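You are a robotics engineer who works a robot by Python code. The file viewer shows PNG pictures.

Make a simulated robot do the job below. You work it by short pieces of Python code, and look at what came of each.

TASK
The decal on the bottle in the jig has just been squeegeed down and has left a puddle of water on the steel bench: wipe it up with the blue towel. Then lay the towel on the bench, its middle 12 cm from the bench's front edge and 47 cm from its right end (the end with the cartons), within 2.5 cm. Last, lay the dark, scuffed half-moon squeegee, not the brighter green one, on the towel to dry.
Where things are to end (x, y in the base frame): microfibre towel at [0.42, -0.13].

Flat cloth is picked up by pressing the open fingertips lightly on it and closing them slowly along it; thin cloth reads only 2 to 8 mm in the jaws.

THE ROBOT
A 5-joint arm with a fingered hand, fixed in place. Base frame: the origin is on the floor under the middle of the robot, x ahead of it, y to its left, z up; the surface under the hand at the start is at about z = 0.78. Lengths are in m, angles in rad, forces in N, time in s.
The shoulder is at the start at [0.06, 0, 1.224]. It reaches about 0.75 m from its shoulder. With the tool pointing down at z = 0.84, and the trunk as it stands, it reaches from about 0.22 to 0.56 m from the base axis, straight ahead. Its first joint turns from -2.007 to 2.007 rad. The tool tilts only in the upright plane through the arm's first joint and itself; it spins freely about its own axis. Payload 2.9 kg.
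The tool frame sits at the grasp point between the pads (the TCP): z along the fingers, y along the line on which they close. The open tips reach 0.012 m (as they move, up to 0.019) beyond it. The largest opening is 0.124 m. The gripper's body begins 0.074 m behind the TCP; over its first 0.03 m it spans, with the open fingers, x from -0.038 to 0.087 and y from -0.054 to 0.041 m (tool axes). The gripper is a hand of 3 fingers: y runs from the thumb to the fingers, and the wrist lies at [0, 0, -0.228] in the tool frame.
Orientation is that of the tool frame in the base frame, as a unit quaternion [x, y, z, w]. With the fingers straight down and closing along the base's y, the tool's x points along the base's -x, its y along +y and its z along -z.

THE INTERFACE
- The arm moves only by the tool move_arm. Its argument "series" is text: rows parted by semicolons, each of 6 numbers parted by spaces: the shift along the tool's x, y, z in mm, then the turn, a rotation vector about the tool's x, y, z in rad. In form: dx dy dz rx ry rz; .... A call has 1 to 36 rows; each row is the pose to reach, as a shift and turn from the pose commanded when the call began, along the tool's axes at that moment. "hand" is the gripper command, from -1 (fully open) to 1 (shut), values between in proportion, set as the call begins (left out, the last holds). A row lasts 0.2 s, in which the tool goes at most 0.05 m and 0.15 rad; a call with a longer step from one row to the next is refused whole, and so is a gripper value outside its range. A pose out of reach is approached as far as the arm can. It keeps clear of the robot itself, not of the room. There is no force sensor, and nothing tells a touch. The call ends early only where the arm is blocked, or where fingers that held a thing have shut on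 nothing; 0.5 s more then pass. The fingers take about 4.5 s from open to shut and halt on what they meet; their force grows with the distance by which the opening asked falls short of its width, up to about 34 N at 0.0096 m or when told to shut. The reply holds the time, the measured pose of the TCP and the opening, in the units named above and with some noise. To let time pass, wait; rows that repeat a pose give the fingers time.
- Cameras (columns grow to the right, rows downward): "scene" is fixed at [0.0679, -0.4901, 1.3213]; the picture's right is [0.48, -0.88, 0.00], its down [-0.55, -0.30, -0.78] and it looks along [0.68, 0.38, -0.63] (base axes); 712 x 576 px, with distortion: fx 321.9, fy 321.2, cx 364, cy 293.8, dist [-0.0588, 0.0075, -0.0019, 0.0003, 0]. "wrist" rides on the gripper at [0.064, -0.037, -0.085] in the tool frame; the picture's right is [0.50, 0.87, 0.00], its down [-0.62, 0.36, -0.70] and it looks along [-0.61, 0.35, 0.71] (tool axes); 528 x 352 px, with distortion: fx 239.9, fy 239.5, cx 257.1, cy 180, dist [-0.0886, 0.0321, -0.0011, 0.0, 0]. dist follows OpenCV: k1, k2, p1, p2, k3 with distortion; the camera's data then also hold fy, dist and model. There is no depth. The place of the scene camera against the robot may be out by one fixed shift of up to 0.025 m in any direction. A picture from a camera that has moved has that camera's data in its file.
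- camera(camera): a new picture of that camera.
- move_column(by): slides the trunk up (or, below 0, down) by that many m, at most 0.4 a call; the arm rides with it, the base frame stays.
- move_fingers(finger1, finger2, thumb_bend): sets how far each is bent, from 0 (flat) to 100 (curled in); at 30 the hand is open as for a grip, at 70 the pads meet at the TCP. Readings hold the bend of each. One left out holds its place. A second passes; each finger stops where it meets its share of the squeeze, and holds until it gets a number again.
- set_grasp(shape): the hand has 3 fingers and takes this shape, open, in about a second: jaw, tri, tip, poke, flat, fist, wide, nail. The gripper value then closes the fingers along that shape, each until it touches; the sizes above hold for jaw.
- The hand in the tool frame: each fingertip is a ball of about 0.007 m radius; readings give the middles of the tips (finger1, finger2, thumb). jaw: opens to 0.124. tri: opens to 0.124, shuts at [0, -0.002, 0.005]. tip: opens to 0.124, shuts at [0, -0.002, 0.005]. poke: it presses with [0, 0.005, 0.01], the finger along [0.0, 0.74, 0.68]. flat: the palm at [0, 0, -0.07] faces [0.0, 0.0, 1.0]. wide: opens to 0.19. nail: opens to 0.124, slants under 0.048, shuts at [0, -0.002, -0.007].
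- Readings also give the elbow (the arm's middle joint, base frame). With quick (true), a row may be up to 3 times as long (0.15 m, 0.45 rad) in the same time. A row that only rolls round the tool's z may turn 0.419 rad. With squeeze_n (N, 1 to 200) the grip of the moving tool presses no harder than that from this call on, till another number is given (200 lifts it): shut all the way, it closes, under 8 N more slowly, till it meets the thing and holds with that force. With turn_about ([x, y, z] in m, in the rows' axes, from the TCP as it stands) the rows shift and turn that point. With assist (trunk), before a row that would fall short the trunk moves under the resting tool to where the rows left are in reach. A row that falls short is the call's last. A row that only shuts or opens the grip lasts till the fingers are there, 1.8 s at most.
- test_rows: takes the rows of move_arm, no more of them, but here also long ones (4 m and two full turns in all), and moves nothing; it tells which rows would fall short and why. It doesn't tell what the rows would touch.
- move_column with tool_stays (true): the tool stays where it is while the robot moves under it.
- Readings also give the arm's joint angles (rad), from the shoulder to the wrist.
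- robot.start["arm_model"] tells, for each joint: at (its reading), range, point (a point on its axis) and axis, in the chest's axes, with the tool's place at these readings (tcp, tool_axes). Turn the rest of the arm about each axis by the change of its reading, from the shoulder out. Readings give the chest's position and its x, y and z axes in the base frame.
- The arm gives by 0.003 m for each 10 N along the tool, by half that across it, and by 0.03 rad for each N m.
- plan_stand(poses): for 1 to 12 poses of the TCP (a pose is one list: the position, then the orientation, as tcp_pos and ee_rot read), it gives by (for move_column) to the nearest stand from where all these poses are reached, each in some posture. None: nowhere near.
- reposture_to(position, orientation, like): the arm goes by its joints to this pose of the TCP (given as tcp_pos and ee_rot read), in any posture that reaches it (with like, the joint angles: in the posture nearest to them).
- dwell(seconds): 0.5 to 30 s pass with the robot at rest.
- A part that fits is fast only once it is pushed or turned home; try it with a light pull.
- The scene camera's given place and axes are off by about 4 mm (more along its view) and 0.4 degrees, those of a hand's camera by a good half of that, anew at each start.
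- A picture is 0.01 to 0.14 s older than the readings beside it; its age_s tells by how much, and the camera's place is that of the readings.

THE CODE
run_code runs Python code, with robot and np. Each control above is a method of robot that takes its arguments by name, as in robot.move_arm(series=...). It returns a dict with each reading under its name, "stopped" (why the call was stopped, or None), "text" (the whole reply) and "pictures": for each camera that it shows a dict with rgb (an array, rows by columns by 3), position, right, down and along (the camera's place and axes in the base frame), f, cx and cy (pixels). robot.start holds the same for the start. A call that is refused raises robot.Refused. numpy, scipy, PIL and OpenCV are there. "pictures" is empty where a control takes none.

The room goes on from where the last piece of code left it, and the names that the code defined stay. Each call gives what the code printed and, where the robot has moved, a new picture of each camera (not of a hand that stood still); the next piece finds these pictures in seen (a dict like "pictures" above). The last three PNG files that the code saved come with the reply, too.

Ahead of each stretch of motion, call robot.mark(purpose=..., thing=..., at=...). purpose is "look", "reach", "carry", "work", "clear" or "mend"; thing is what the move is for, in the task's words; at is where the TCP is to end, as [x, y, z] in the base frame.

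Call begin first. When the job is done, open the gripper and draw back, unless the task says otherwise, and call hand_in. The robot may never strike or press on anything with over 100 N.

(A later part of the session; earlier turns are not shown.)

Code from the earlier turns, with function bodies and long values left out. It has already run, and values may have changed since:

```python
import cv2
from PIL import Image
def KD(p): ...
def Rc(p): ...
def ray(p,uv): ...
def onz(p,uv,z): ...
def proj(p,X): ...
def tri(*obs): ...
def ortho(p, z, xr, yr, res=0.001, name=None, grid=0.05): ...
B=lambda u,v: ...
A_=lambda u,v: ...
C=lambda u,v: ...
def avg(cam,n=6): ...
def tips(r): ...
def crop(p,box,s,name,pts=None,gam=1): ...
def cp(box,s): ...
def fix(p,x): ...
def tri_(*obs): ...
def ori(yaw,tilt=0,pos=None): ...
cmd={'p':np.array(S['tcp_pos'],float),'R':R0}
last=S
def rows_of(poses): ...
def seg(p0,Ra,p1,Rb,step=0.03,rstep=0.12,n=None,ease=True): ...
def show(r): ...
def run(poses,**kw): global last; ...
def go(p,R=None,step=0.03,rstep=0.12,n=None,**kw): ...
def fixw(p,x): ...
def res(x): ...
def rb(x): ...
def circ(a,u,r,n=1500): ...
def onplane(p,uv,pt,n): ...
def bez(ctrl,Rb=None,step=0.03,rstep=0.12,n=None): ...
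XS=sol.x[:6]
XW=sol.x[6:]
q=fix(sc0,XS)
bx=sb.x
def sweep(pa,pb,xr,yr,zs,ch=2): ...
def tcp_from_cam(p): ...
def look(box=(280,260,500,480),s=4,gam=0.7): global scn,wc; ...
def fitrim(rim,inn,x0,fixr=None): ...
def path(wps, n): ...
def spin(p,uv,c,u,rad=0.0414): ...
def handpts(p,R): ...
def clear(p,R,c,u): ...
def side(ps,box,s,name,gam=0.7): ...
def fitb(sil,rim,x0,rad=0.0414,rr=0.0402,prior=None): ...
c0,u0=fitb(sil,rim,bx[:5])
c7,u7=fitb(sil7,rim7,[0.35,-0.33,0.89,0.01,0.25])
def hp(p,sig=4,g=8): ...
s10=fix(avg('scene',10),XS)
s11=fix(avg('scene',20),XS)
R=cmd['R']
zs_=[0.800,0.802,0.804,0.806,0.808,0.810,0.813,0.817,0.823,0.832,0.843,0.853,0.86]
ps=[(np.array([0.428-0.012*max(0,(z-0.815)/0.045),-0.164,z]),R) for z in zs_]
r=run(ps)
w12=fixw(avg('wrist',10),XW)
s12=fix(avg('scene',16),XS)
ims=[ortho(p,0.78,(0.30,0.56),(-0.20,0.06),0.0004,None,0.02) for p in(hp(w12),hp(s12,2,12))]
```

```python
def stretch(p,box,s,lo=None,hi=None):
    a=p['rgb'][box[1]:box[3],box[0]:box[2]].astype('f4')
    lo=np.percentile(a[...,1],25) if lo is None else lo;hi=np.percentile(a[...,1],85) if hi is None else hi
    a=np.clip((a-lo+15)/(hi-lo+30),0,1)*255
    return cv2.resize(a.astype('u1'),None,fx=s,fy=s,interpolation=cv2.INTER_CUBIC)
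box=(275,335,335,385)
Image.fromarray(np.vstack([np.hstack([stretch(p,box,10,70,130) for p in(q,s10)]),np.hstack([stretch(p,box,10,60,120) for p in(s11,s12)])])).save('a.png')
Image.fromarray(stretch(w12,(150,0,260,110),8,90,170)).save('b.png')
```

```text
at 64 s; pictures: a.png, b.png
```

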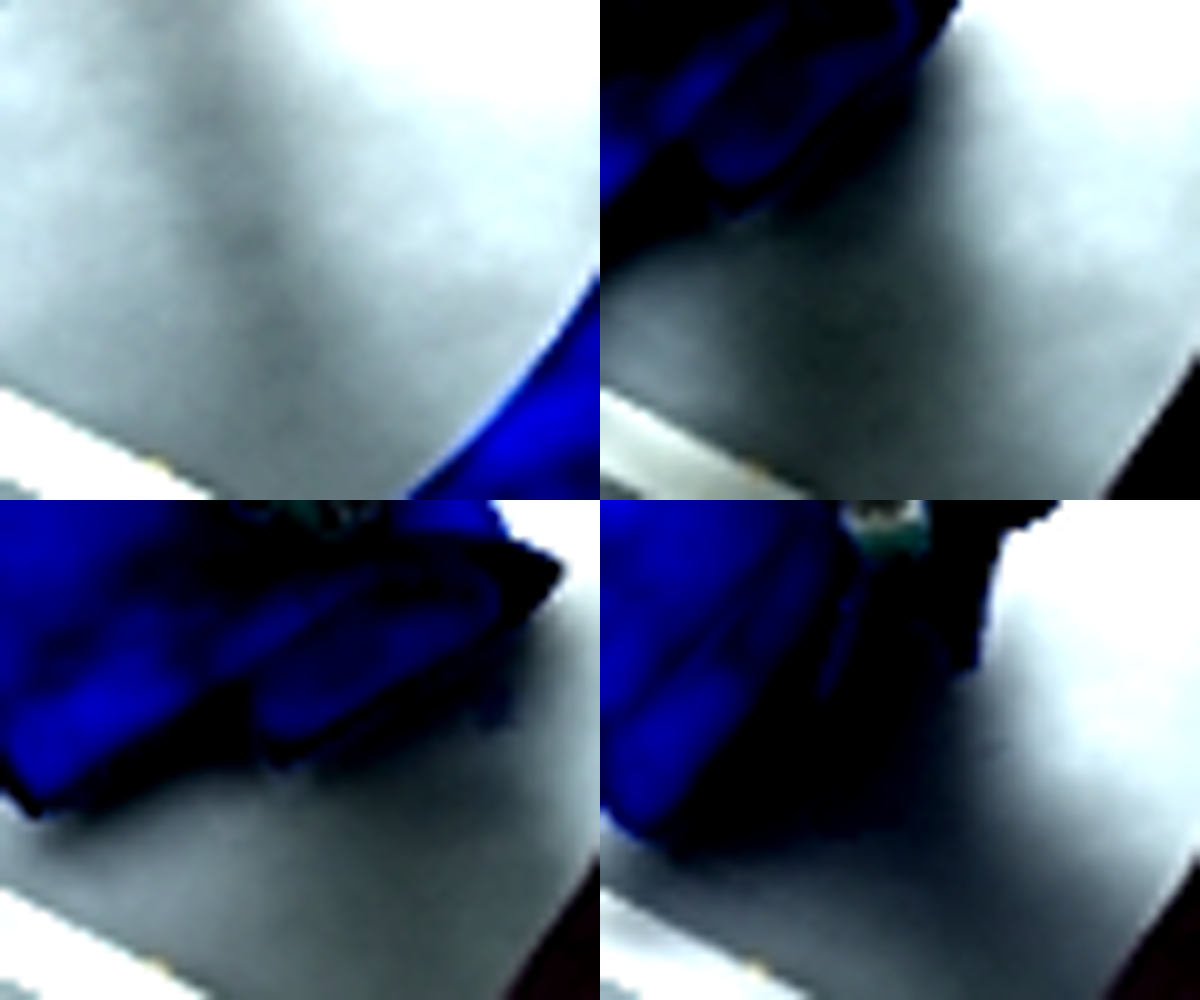

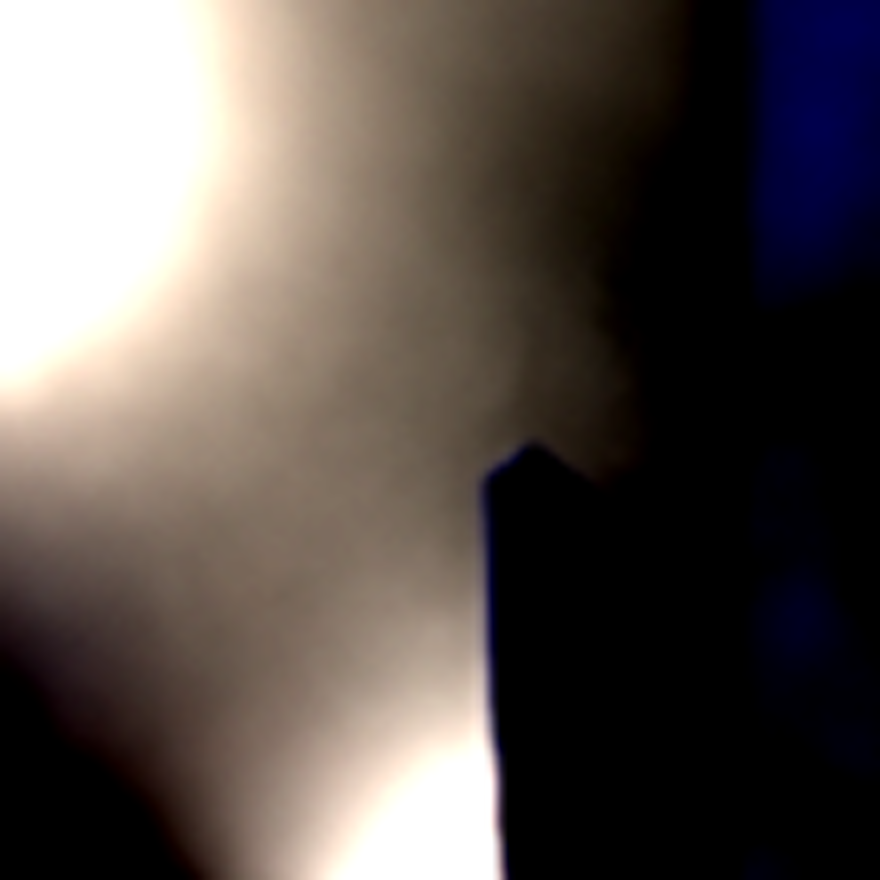

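```python
ps=path([[*cmd['p'],-52,0],[0.425,-0.166,0.835,-52,0],[0.432,-0.168,0.812,-52,0],[0.432,-0.168,0.805,-52,0]],7)
robot.mark(purpose='mend',thing='blue towel',at=list(ps[-1][0]))
r=run(ps)
robot.mark(purpose='clear',thing='blue towel',at=list(ps[-1][0]))
r=run([(cmd['p'],cmd['R'])],hand=-1.0);print(r['fingertips'])
look((200,230,380,400),6)
ims=[ortho(p,0.788,(0.30,0.56),(-0.26,0.0),0.0004,None,0.02) for p in(wc,scn)]
Image.fromarray(np.hstack(ims)).save('c.png')
```

```text
t 65.3 stopped None tcp [0.4317, -0.1722, 0.8067] err mm [-0.3 -4.2  1.7] rot err [ 0.     0.    -0.001] open 0.0259 bend [68.0, 63.0, 53.0]
t 66.5 stopped None tcp [0.4328, -0.1703, 0.807] err mm [ 0.8 -2.3  2. ] rot err [ 0.     0.    -0.001] open 0.1235 bend [26.0, 30.0, 30.0]
[[0.0633, 0.0362, 0.0031], [-0.0592, 0.0341, 0.0059], [0.0006, -0.0688, 0.0055]]
tcp by cam [ 0.432 -0.171  0.804]
at 67 s; pictures: scene, wrist, a.png, b.png, c.png
```

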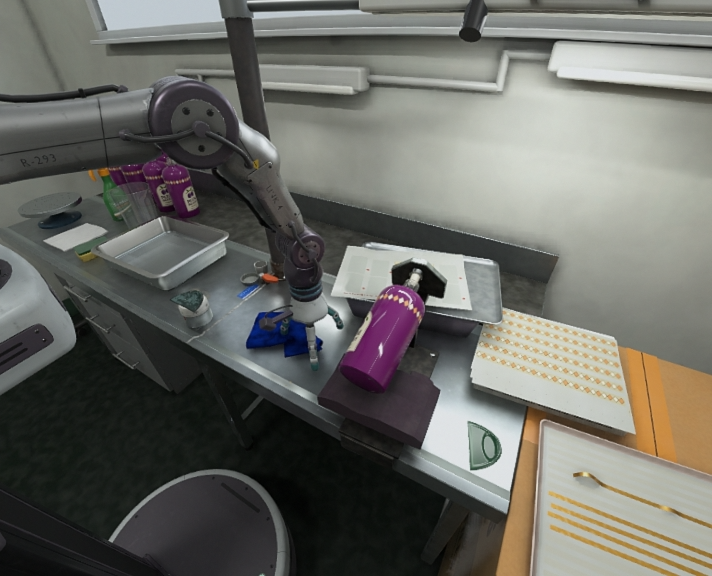

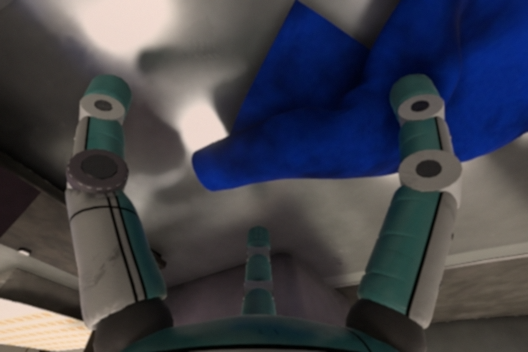

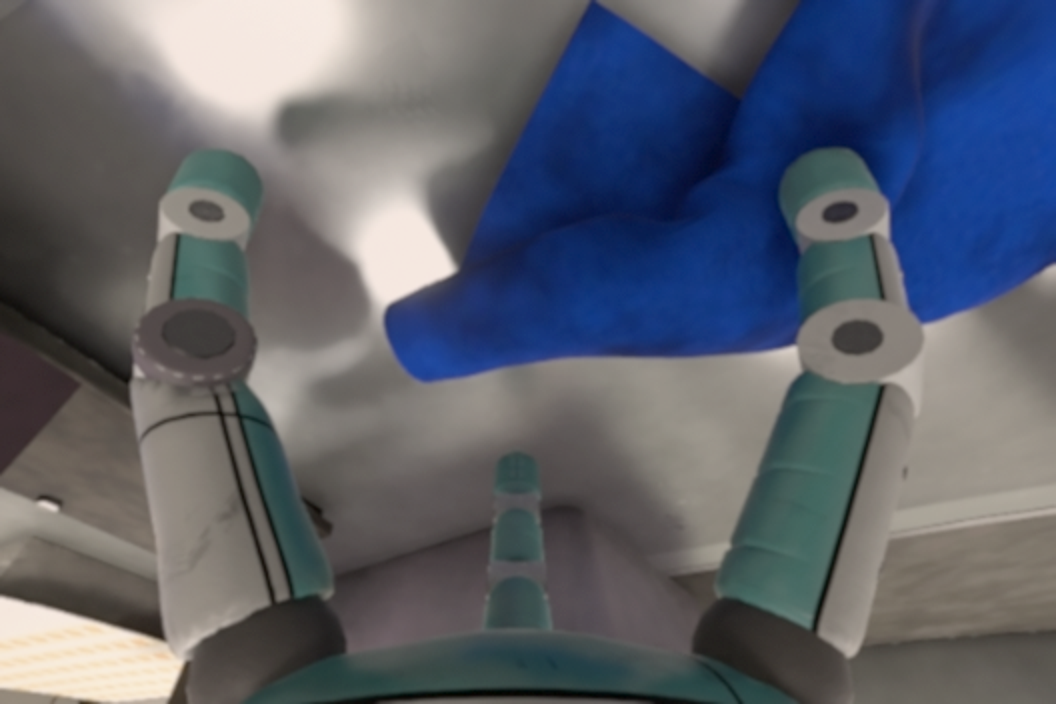

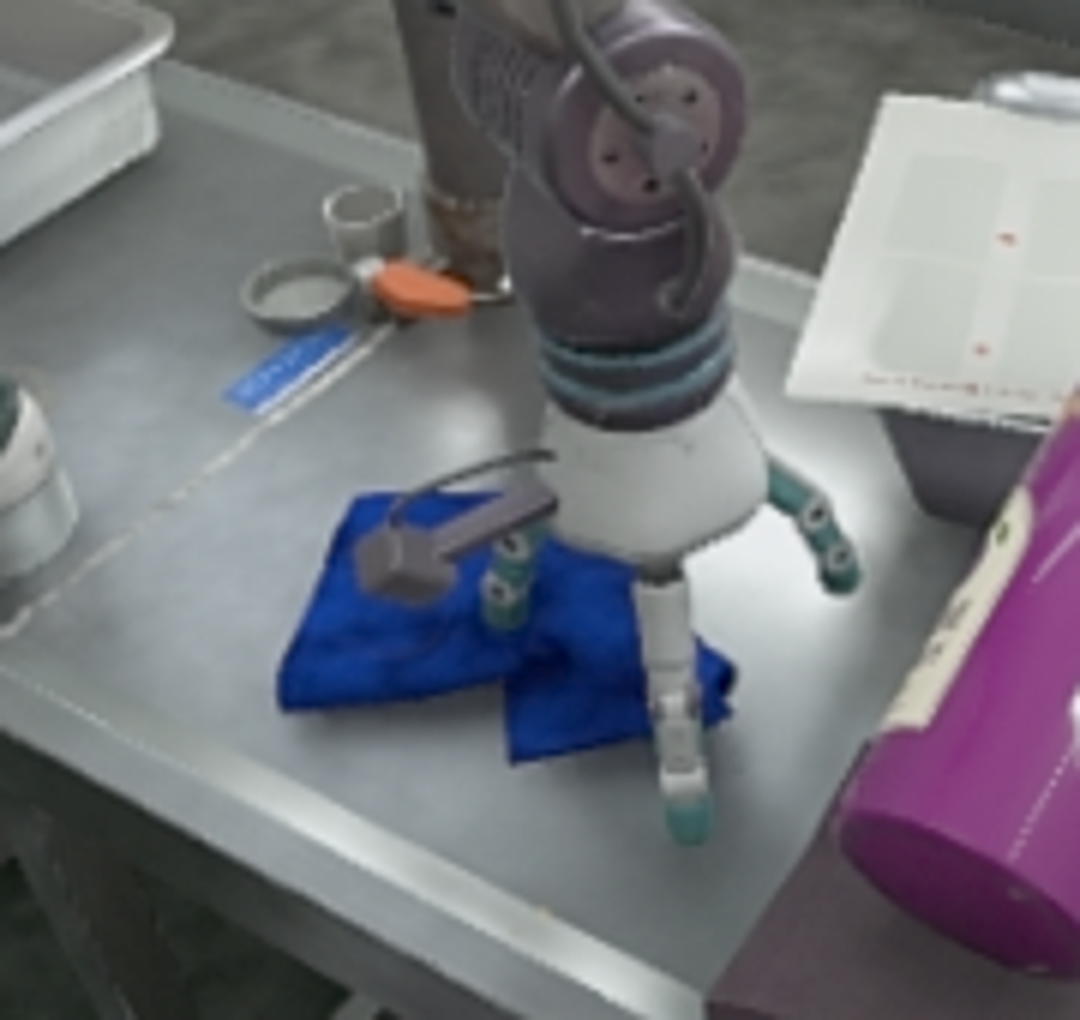

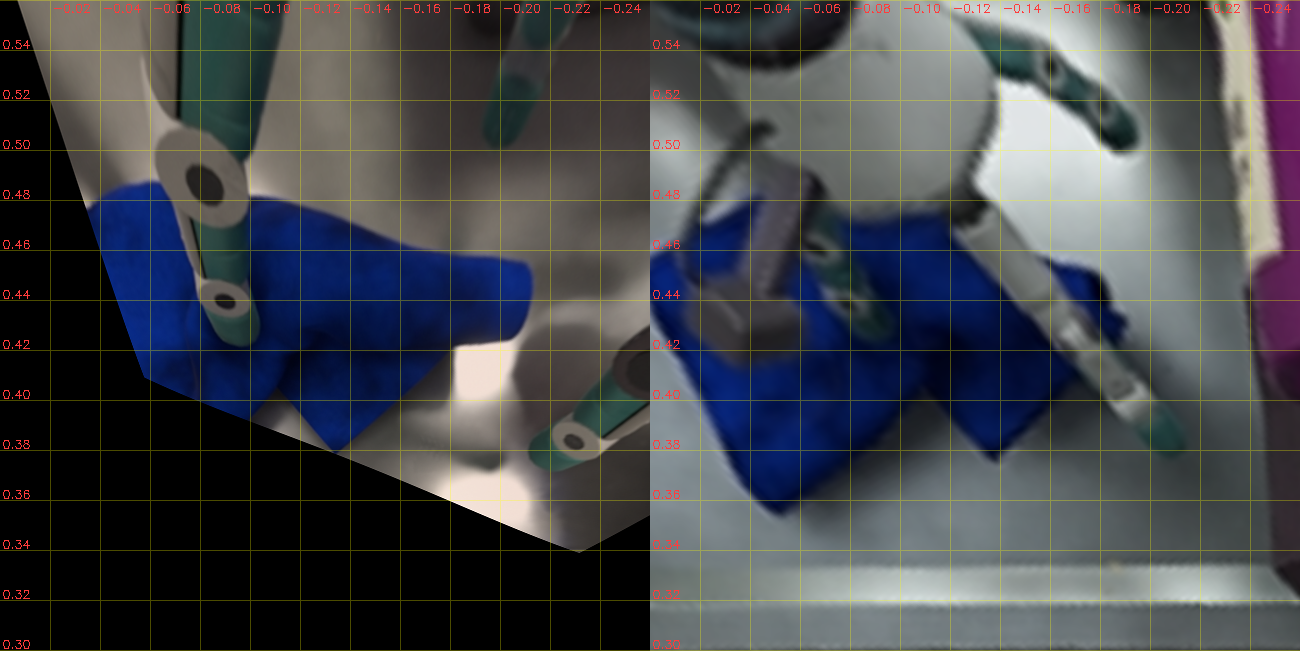

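```python
R=cmd['R']
ps=[(np.array(p),R) for p in [[0.432,-0.168,0.800],[0.432,-0.168,0.796],[0.432,-0.169,0.7945],[0.4317,-0.173,0.7945],[0.431,-0.179,0.7945],[0.4303,-0.186,0.7945],[0.4296,-0.193,0.7945],[0.429,-0.198,0.7945],[0.4285,-0.201,0.7945]]]
robot.mark(purpose='mend',thing='blue towel',at=list(ps[-1][0]))
r=run(ps);print(r['fingertips'])
look((200,230,380,400),6)
ims=[ortho(p,0.792,(0.30,0.56),(-0.26,0.0),0.0004,None,0.02) for p in(wc,scn)]
Image.fromarray(np.hstack(ims)).save('c.png')
```

```text
t 69.1 stopped None tcp [0.4276, -0.2022, 0.7975] err mm [-0.9 -1.2  3. ] rot err [0.003 0.005 0.001] open 0.1234 bend [29.0, 30.0, 30.0]
[[0.0602, 0.0351, 0.0047], [-0.0592, 0.0341, 0.0059], [0.0006, -0.0688, 0.0055]]
tcp by cam [ 0.4274 -0.202   0.7958]
at 69 s; pictures: scene, wrist, a.png, b.png, c.png
```

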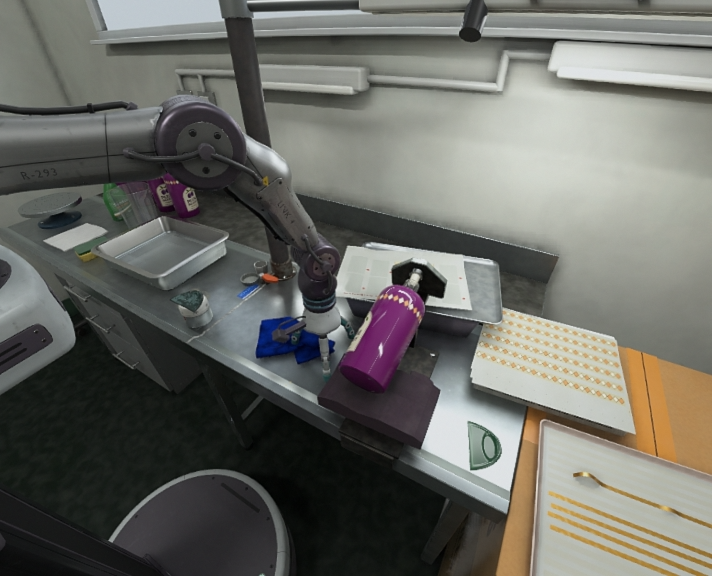

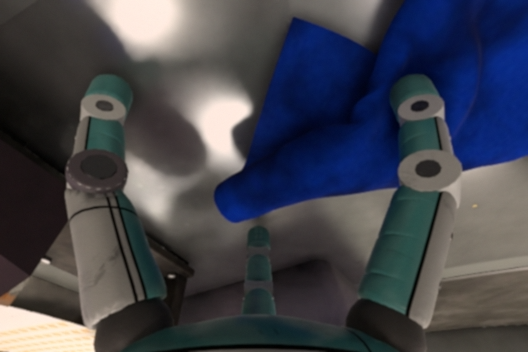

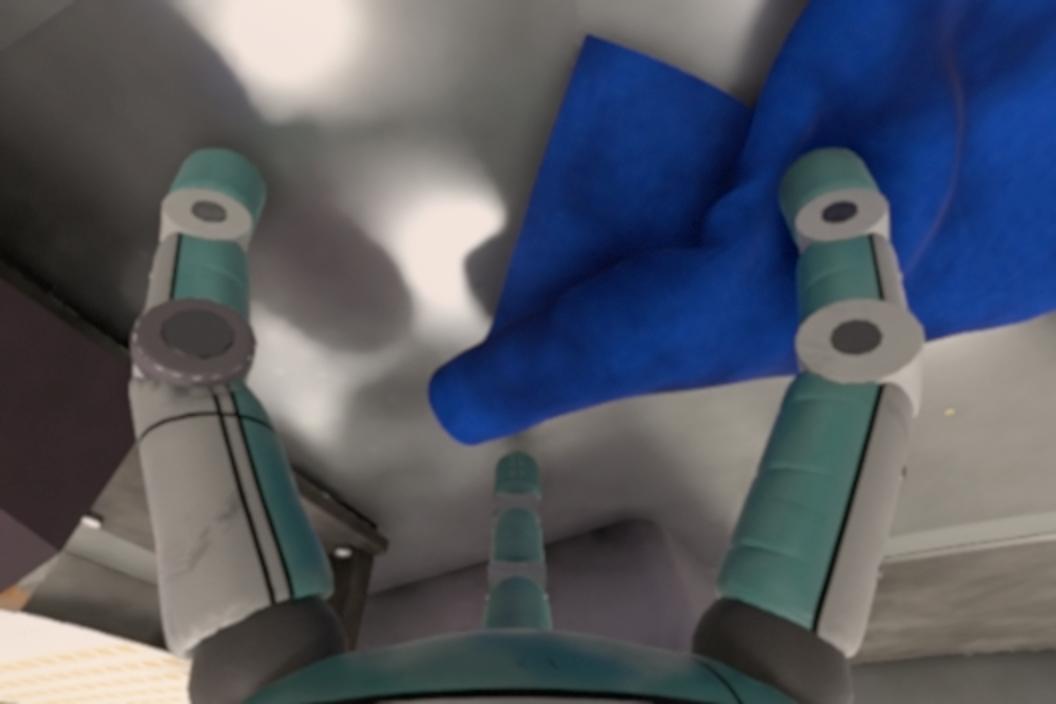

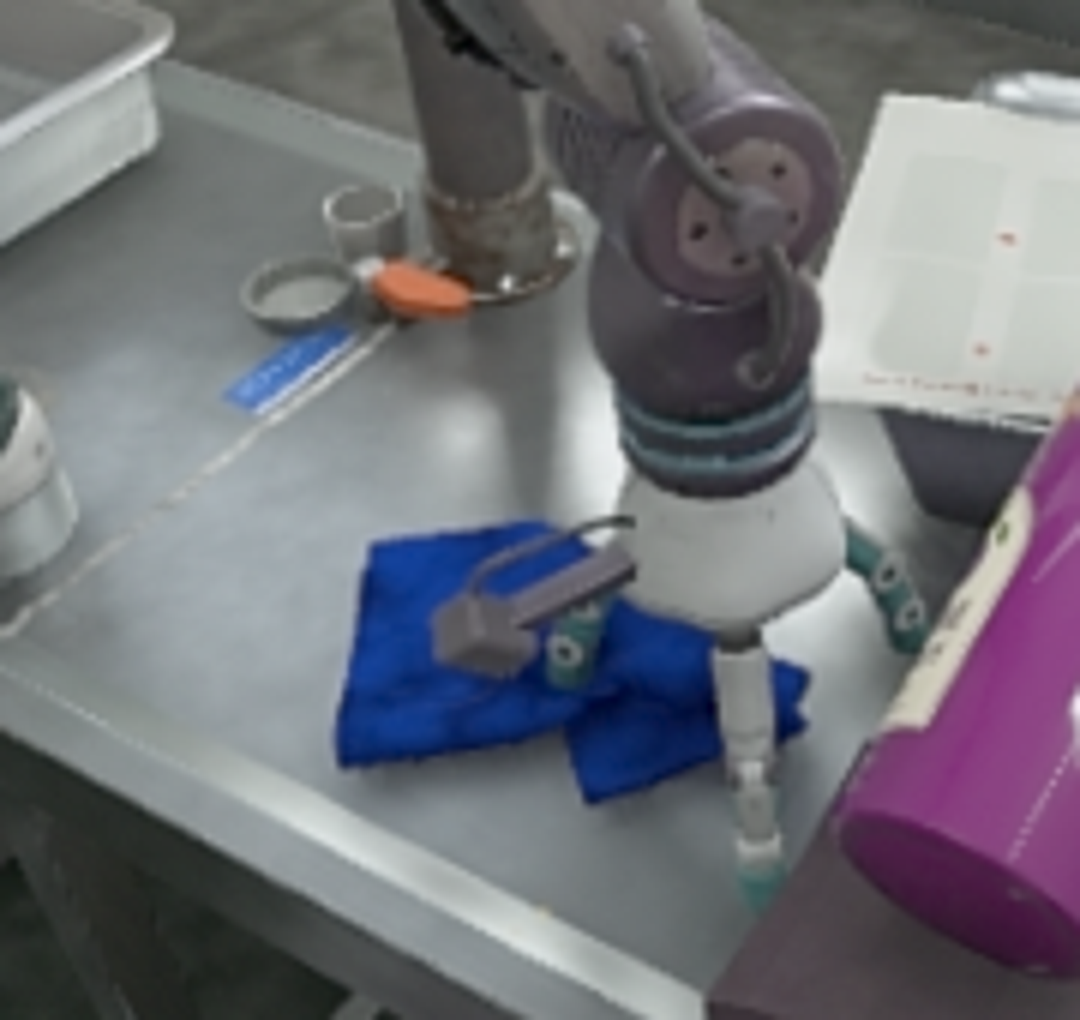

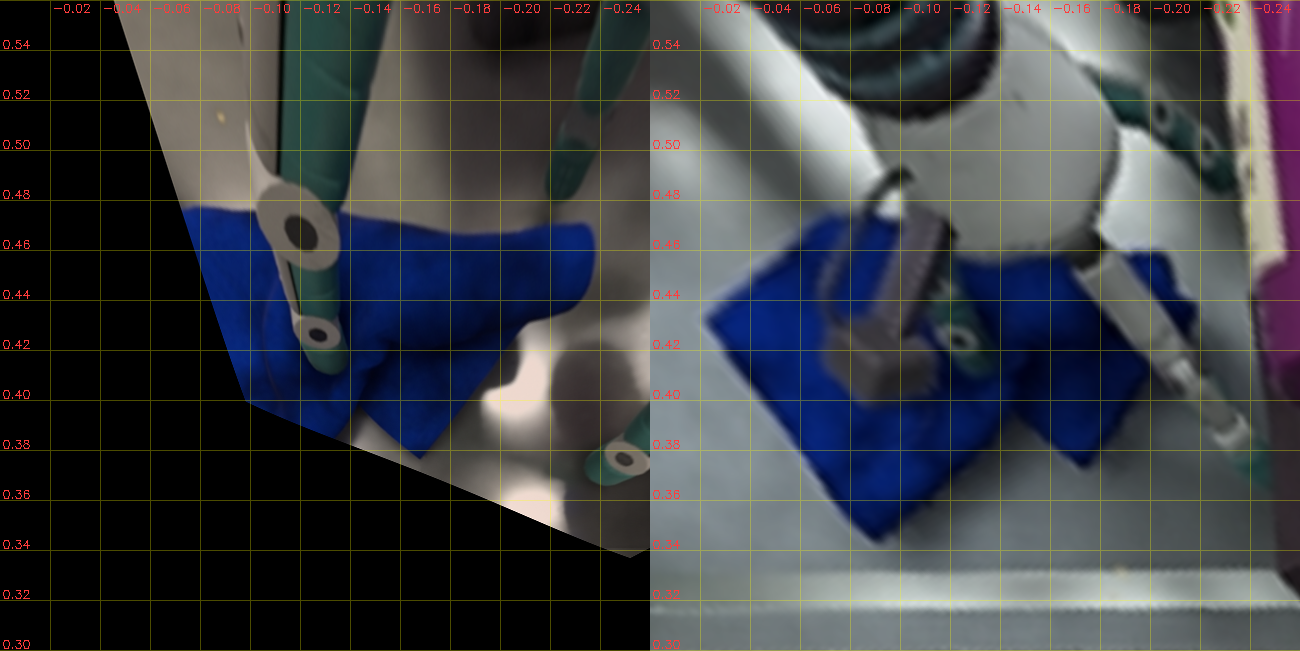

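```python
def handpts(p,R):
    pts=[];z=np.array([0,0,1.])
    for a in(30,150,270):
        e=np.array([np.cos(np.radians(a)),np.sin(np.radians(a)),0])
        J_=[e*0.033-z*0.072,e*0.0545-z*0.041,e*0.064-z*0.015,e*0.0685+z*0.0055]
        for i in range(3):
            for s in np.linspace(0,1,5): pts.append([*(J_[i]*(1-s)+J_[i+1]*s),[0.0105,0.009,0.007][i]])
    for a in np.arange(0,360,20):
        for rr,zz in((0.035,-0.072),(0.039,-0.09)): pts.append([rr*np.cos(np.radians(a)),rr*np.sin(np.radians(a)),zz,0])
    pts.append([0.07,-0.04,-0.092,0.02])
    pts=np.array(pts);return R.apply(pts[:,:3])+p,pts[:,3]
def boxclear(p,R,lo,hi):
    P_,rad=handpts(p,R);return (np.linalg.norm(np.maximum(0,np.maximum(np.array(lo)-P_,P_-np.array(hi))),axis=1)-rad).min()
PAD=([0.304,-0.455,0.78],[0.42,-0.27,0.857])
F2=np.array([-0.0592,0.0341,0.0059])
def tcp_for(tip,yaw,tilt,f=F2):
    p=np.array(tip,float)
    for _ in range(20): p=tip-ori(yaw,tilt,p).apply(f)
    return p
def facept(c,u,phi,rho,gap):
    e1=np.cross(u,[0,0,1.]);e1/=np.linalg.norm(e1);e2=np.cross(e1,u)
    return c+rho*(np.sin(np.radians(phi))*e1+np.cos(np.radians(phi))*e2)-u*(0.007+gap)
Pp=tcp_for(facept(c7,u7,-35,0.027,0.014),-30,22);print(Pp)
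ps=path([[*cmd['p'],-52,0],[0.427,-0.201,0.812,-52,0],[0.405,-0.197,0.865,-50,0],[0.33,-0.205,0.915,-43,4],[0.262,-0.26,0.92,-35,14],[Pp[0]-0.008,Pp[1]+0.008,Pp[2]+0.002,-30,21],[*Pp,-30,22]],20)
print([round(float(clear(p,R,c7,u7)),3) for p,R in ps]);print([round(float(boxclear(p,R,*PAD)),3) for p,R in ps])
print(robot.test_rows(series=rows_of(ps))['text'])
if min(clear(p,R,c7,u7) for p,R in ps)>0.009 and min(boxclear(p,R,*PAD) for p,R in ps)>0.009:
    robot.mark(purpose='mend',thing='bottle in the jig',at=list(Pp))
    r=run(ps);print(r['fingertips'],tips(r))
    look((230,230,470,450),4)
    crop(wc,(0,0,528,352),2,'a.png',circ(c7,u7,0.0405,40),0.6)
```

```text
[ 0.2466 -0.3213  0.899 ]
[0.056, 0.055, 0.054, 0.052, 0.05, 0.047, 0.045, 0.046, 0.051, 0.059, 0.064, 0.056, 0.047, 0.037, 0.028, 0.019, 0.016, 0.018, 0.019, 0.012]
[0.02, 0.02, 0.021, 0.022, 0.022, 0.023, 0.029, 0.036, 0.044, 0.051, 0.058, 0.066, 0.064, 0.062, 0.062, 0.058, 0.052, 0.047, 0.044, 0.043]
every row is in reach
fingertips at the last pose, as now bent (base frame): [[0.215, -0.268, 0.869], [0.314, -0.322, 0.908], [0.212, -0.381, 0.908]]
t 74.1 stopped None tcp [0.2468, -0.3221, 0.9] err mm [ 0.2 -0.8  1. ] rot err [0.004 0.002 0.001] open 0.1235 bend [30.0, 30.0, 30.0]
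[[0.0588, 0.0334, 0.0044], [-0.0592, 0.0341, 0.0059], [0.0006, -0.0688, 0.0055]] [[ 0.2158 -0.2694  0.8708]
 [ 0.315  -0.3219  0.9073]
 [ 0.2117 -0.3811  0.9074]]
tcp by cam [ 0.2455 -0.3227  0.8991]
at 74 s; pictures: scene, wrist, b.png, a.png
```

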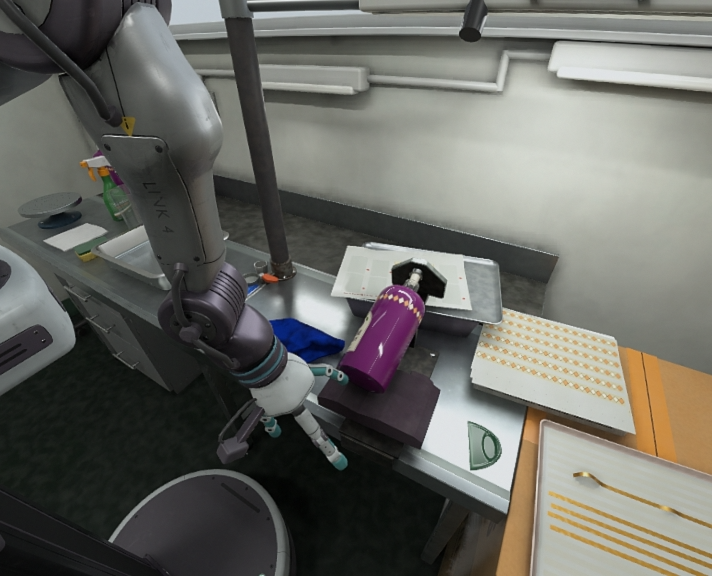

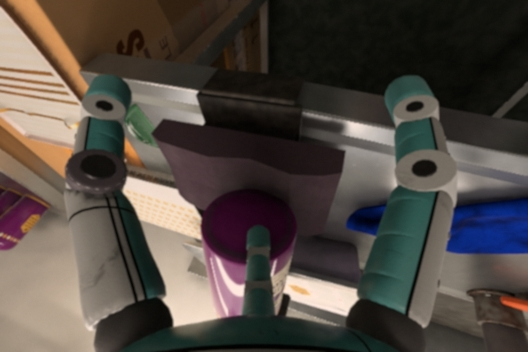

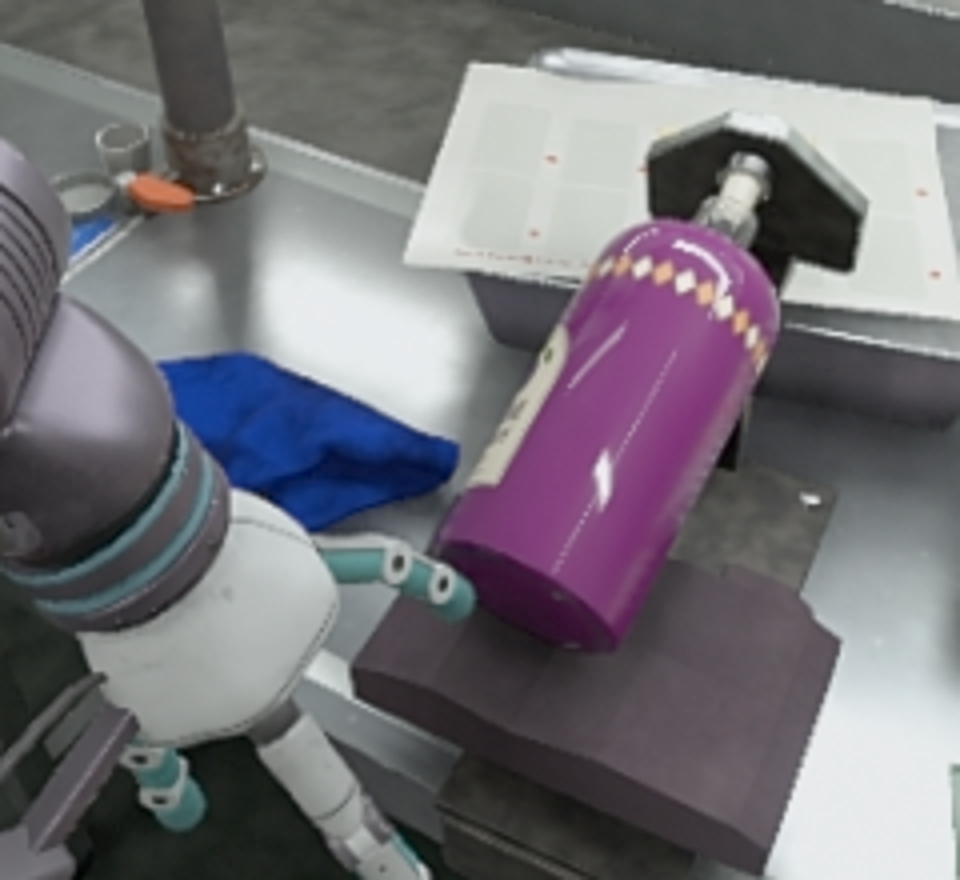

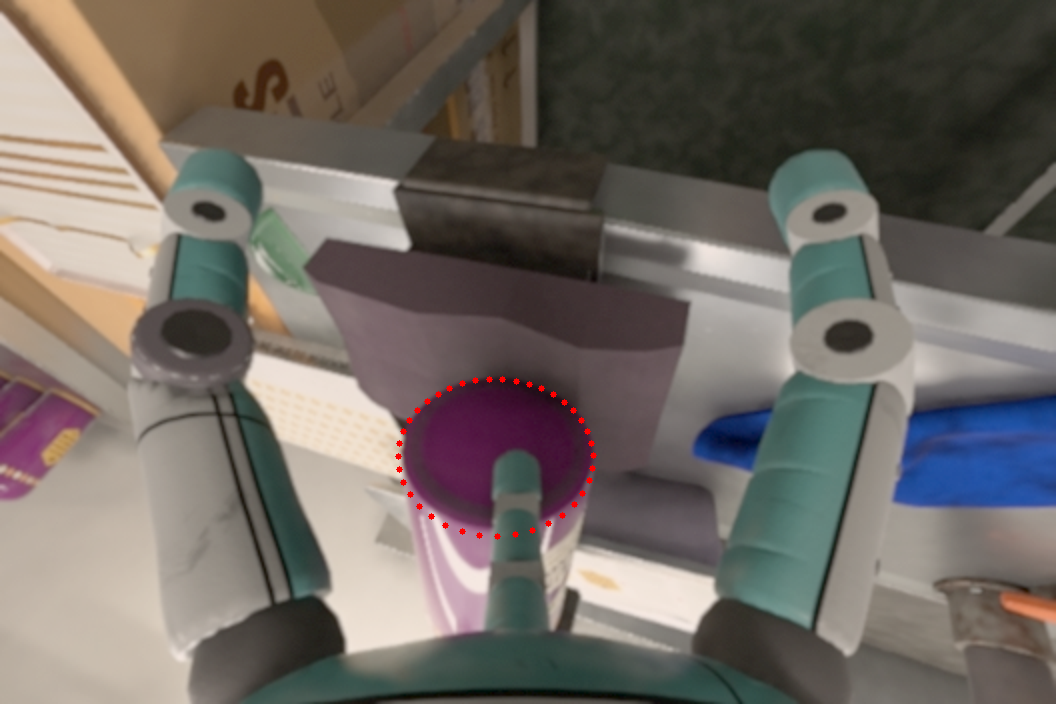

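```python
def bpose(push,phi,tilt=24):
    c=c7+np.array([1,0.02,0.07])*max(push,0)
    p=tcp_for(facept(c,u7,phi,0.030,max(-push,0)),-30,tilt);return p,ori(-30,tilt,p)
p1,R1=bpose(-0.007,-110)
ps=seg(cmd['p'],cmd['R'],p1,R1,n=4)+[bpose(-0.003,-110),bpose(0,-110),bpose(0.002,-110)]
print([round(float(clear(p,R,c7,u7))+0.002,4) for p,R in ps])
P_,rad=handpts(*bpose(0,-110));v=P_[15:30]-c7;print((-(v@u7)-rad[15:30]).round(4))
ps+=[bpose(0.002+0.013*s,-110+42*s) for s in np.arange(1,13)/12]
print([round(float(boxclear(p,R,*PAD)),3) for p,R in ps])
print(robot.test_rows(series=rows_of(ps))['text'])
robot.mark(purpose='mend',thing='bottle in the jig',at=list(ps[-1][0]))
r=run(ps);print(r['fingertips'],tips(r))
look((230,230,470,450),4)
side([q,scn],(330,250,455,400),5,'c.png')
```

```text
[0.0124, 0.0103, 0.0082, 0.0068, 0.0028, -0.0002, -0.0022]
[ 0.0316  0.0263  0.0209  0.0156  0.0102  0.0117  0.0094  0.007   0.0046
  0.0023  0.0043  0.0032  0.002   0.0009 -0.0002]
[0.037, 0.028, 0.019, 0.013, 0.014, 0.015, 0.015, 0.017, 0.018, 0.02, 0.022, 0.024, 0.026, 0.028, 0.03, 0.031, 0.033, 0.035, 0.037]
every row is in reach
fingertips at the last pose, as now bent (base frame): [[0.248, -0.258, 0.858], [0.345, -0.309, 0.902], [0.243, -0.369, 0.897]]
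t 78.4 stopped None tcp [0.2772, -0.311, 0.8901] err mm [-1.  -1.8  0.5] rot err [0.003 0.003 0.002] open 0.124 bend [30.0, 29.0, 30.0]
[[0.0588, 0.0334, 0.0044], [-0.0602, 0.0345, 0.005], [0.0006, -0.0688, 0.0055]] [[ 0.2472 -0.2589  0.8589]
 [ 0.3458 -0.3099  0.9017]
 [ 0.2423 -0.3702  0.8965]]
tcp by cam [ 0.2773 -0.3116  0.8899]
at 78 s; pictures: scene, wrist, a.png, b.png, c.png
```

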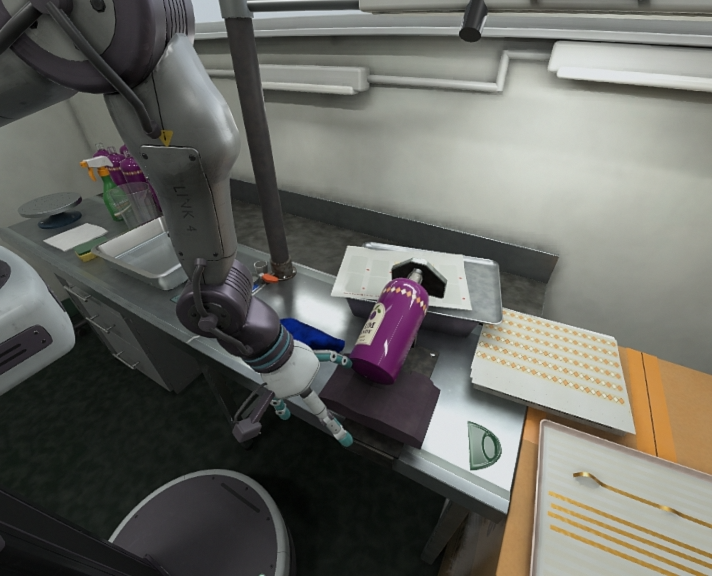

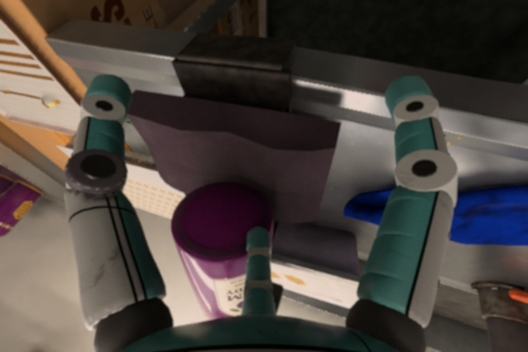

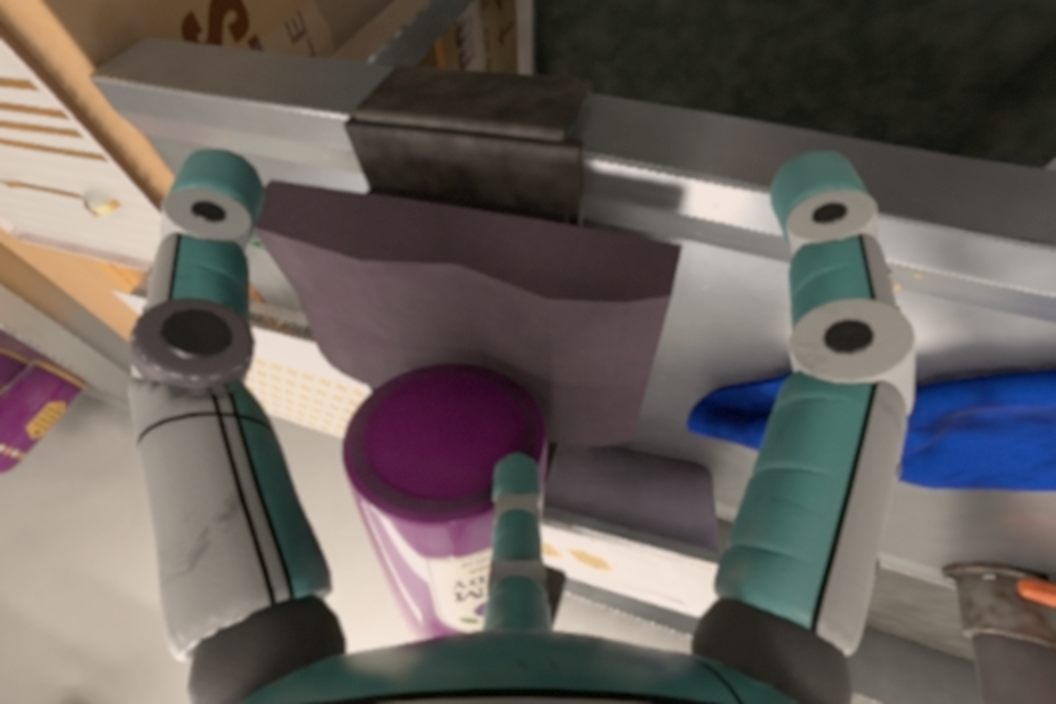

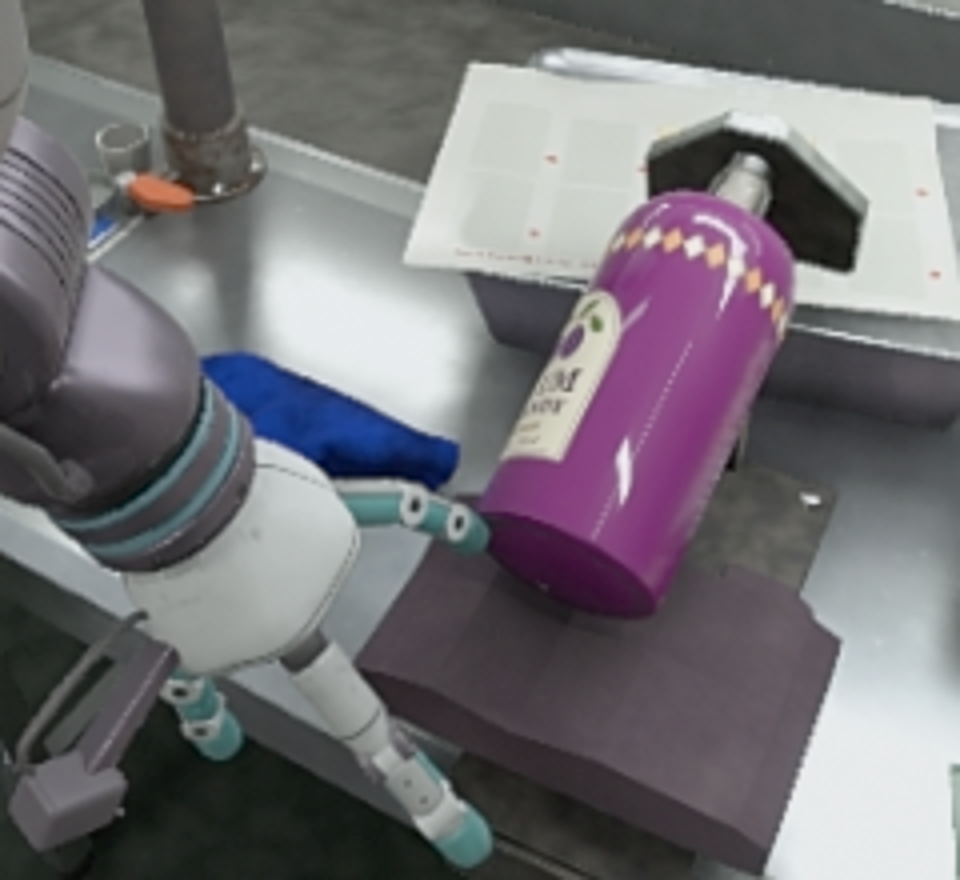

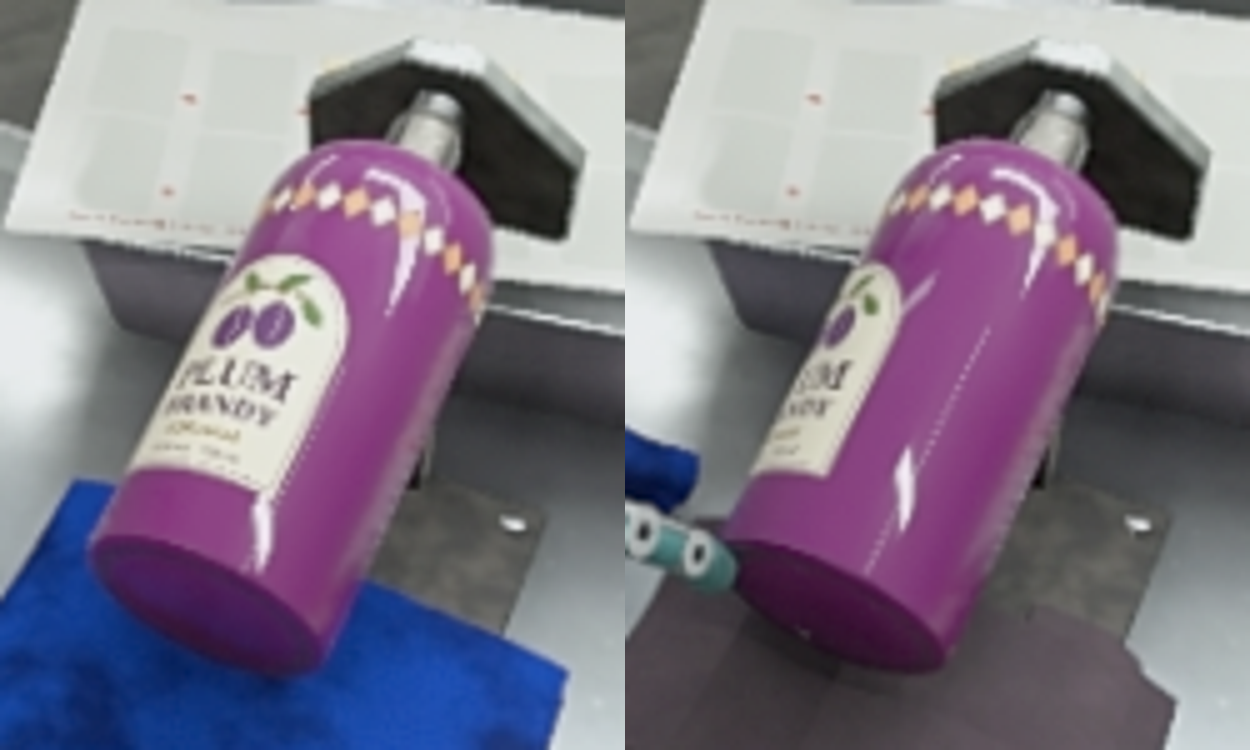

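```python
w13,s13=wc,scn
Z=cp((330,250),5);Zr=lambda u,v:Z(u-625,v)
sil13=[(s13,Zr(*u)) for u in[(730,515),(755,468),(870,238),(957,640),(1010,530),(1090,355)]]+[(w13,C(*u)) for u in[(362,515),(400,600)]]
rim13=[(s13,Zr(*u)) for u in[(765,537),(850,567),(920,620),(945,660),(900,671),(820,652)]]+[(w13,C(*u)) for u in[(450,364),(390,379),(510,381),(346,440),(545,430),(440,522)]]
c13,u13=fitb(sil13,rim13,bx[:5]);print(c13-c0)
print('label corner',spin(q,Z(268,492),c0,u0),spin(s13,Zr(828,476),c13,u13))
v=tips(last)[1]-c13;print(v,v@u13)
# pad front edge profile
for nm,su,wu in[('L top',(352,668),(670,297)),('hump',(440,690),(550,298)),('groove',(500,730),(468,267)),('hump2',(585,762),(395,258))]:
    print(nm,tri((s13,cp((230,230),4)(*su)),(w13,C(*wu))),onplane(w13,C(*wu),np.array([0.307,-0.274,0.82]),np.array([1,0.052,0])))
```

```text
base [ 0.3612 -0.3434  0.8905] axis [0.9635 0.0467 0.2637] mouth [ 0.5731 -0.3331  0.9485] rms 0.9
[ 0.0038  0.003  -0.0069]
label corner (np.float64(17.7), np.float64(0.0256)) (np.float64(-9.5), np.float64(0.0246))
[-0.0154  0.0335  0.0112] -0.01030204517852342
L top (array([ 0.3069, -0.2752,  0.8418]), [0.0005, 0.0005]) [ 0.307  -0.2748  0.8421]
hump (array([ 0.3131, -0.3142,  0.8486]), [0.0011, 0.0011]) [ 0.309  -0.3125  0.8529]
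groove (array([ 0.3094, -0.3445,  0.8475]), [0.0002, 0.0002]) [ 0.3107 -0.3449  0.8467]
hump2 (array([ 0.3166, -0.378 ,  0.8441]), [0.0015, 0.0015]) [ 0.3122 -0.3735  0.8491]
at 78 s; pictures: none, as the robot has not moved
```

```python
tipc=cmd['p']+cmd['R'].apply(F2)
e1=np.cross(u13,[0,0,1.]);e1/=np.linalg.norm(e1);e2=np.cross(e1,u13)
v=tips(last)[1]-c13;phi0=np.arctan2(v@e1,v@e2);rho=np.hypot(v@e1,v@e2);print(np.degrees(phi0),rho)
ps=[]
for i in range(1,12):
    ph=phi0+np.radians(28)*max(0,i-1)/10;push=0.0012+0.0015*(i-1)/10
    t=tipc+rho*((np.sin(ph)-np.sin(phi0))*e1+(np.cos(ph)-np.cos(phi0))*e2)+u13*push
    p=tcp_for(t,-30,24);ps.append((p,ori(-30,24,p)))
robot.mark(purpose='mend',thing='bottle in the jig',at=list(ps[-1][0]))
r=run(ps);print(r['fingertips'],tips(r))
look((230,230,470,450),4)
side([q,scn],(330,250,455,400),5,'c.png')
```

```text
-67.10904182710402 0.0370866937344999
t 81.1 stopped None tcp [0.2761, -0.3217, 0.9041] err mm [-1.4 -1.8 -0.5] rot err [0.004 0.006 0.   ] open 0.124 bend [30.0, 31.0, 30.0]
[[0.0588, 0.0334, 0.0044], [-0.0583, 0.0343, 0.0045], [0.0006, -0.0688, 0.0055]] [[ 0.2459 -0.2696  0.873 ]
 [ 0.343  -0.32    0.9148]
 [ 0.2411 -0.3808  0.911 ]]
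tcp by cam [ 0.2756 -0.3222  0.903 ]
at 81 s; pictures: scene, wrist, a.png, b.png, c.png
```

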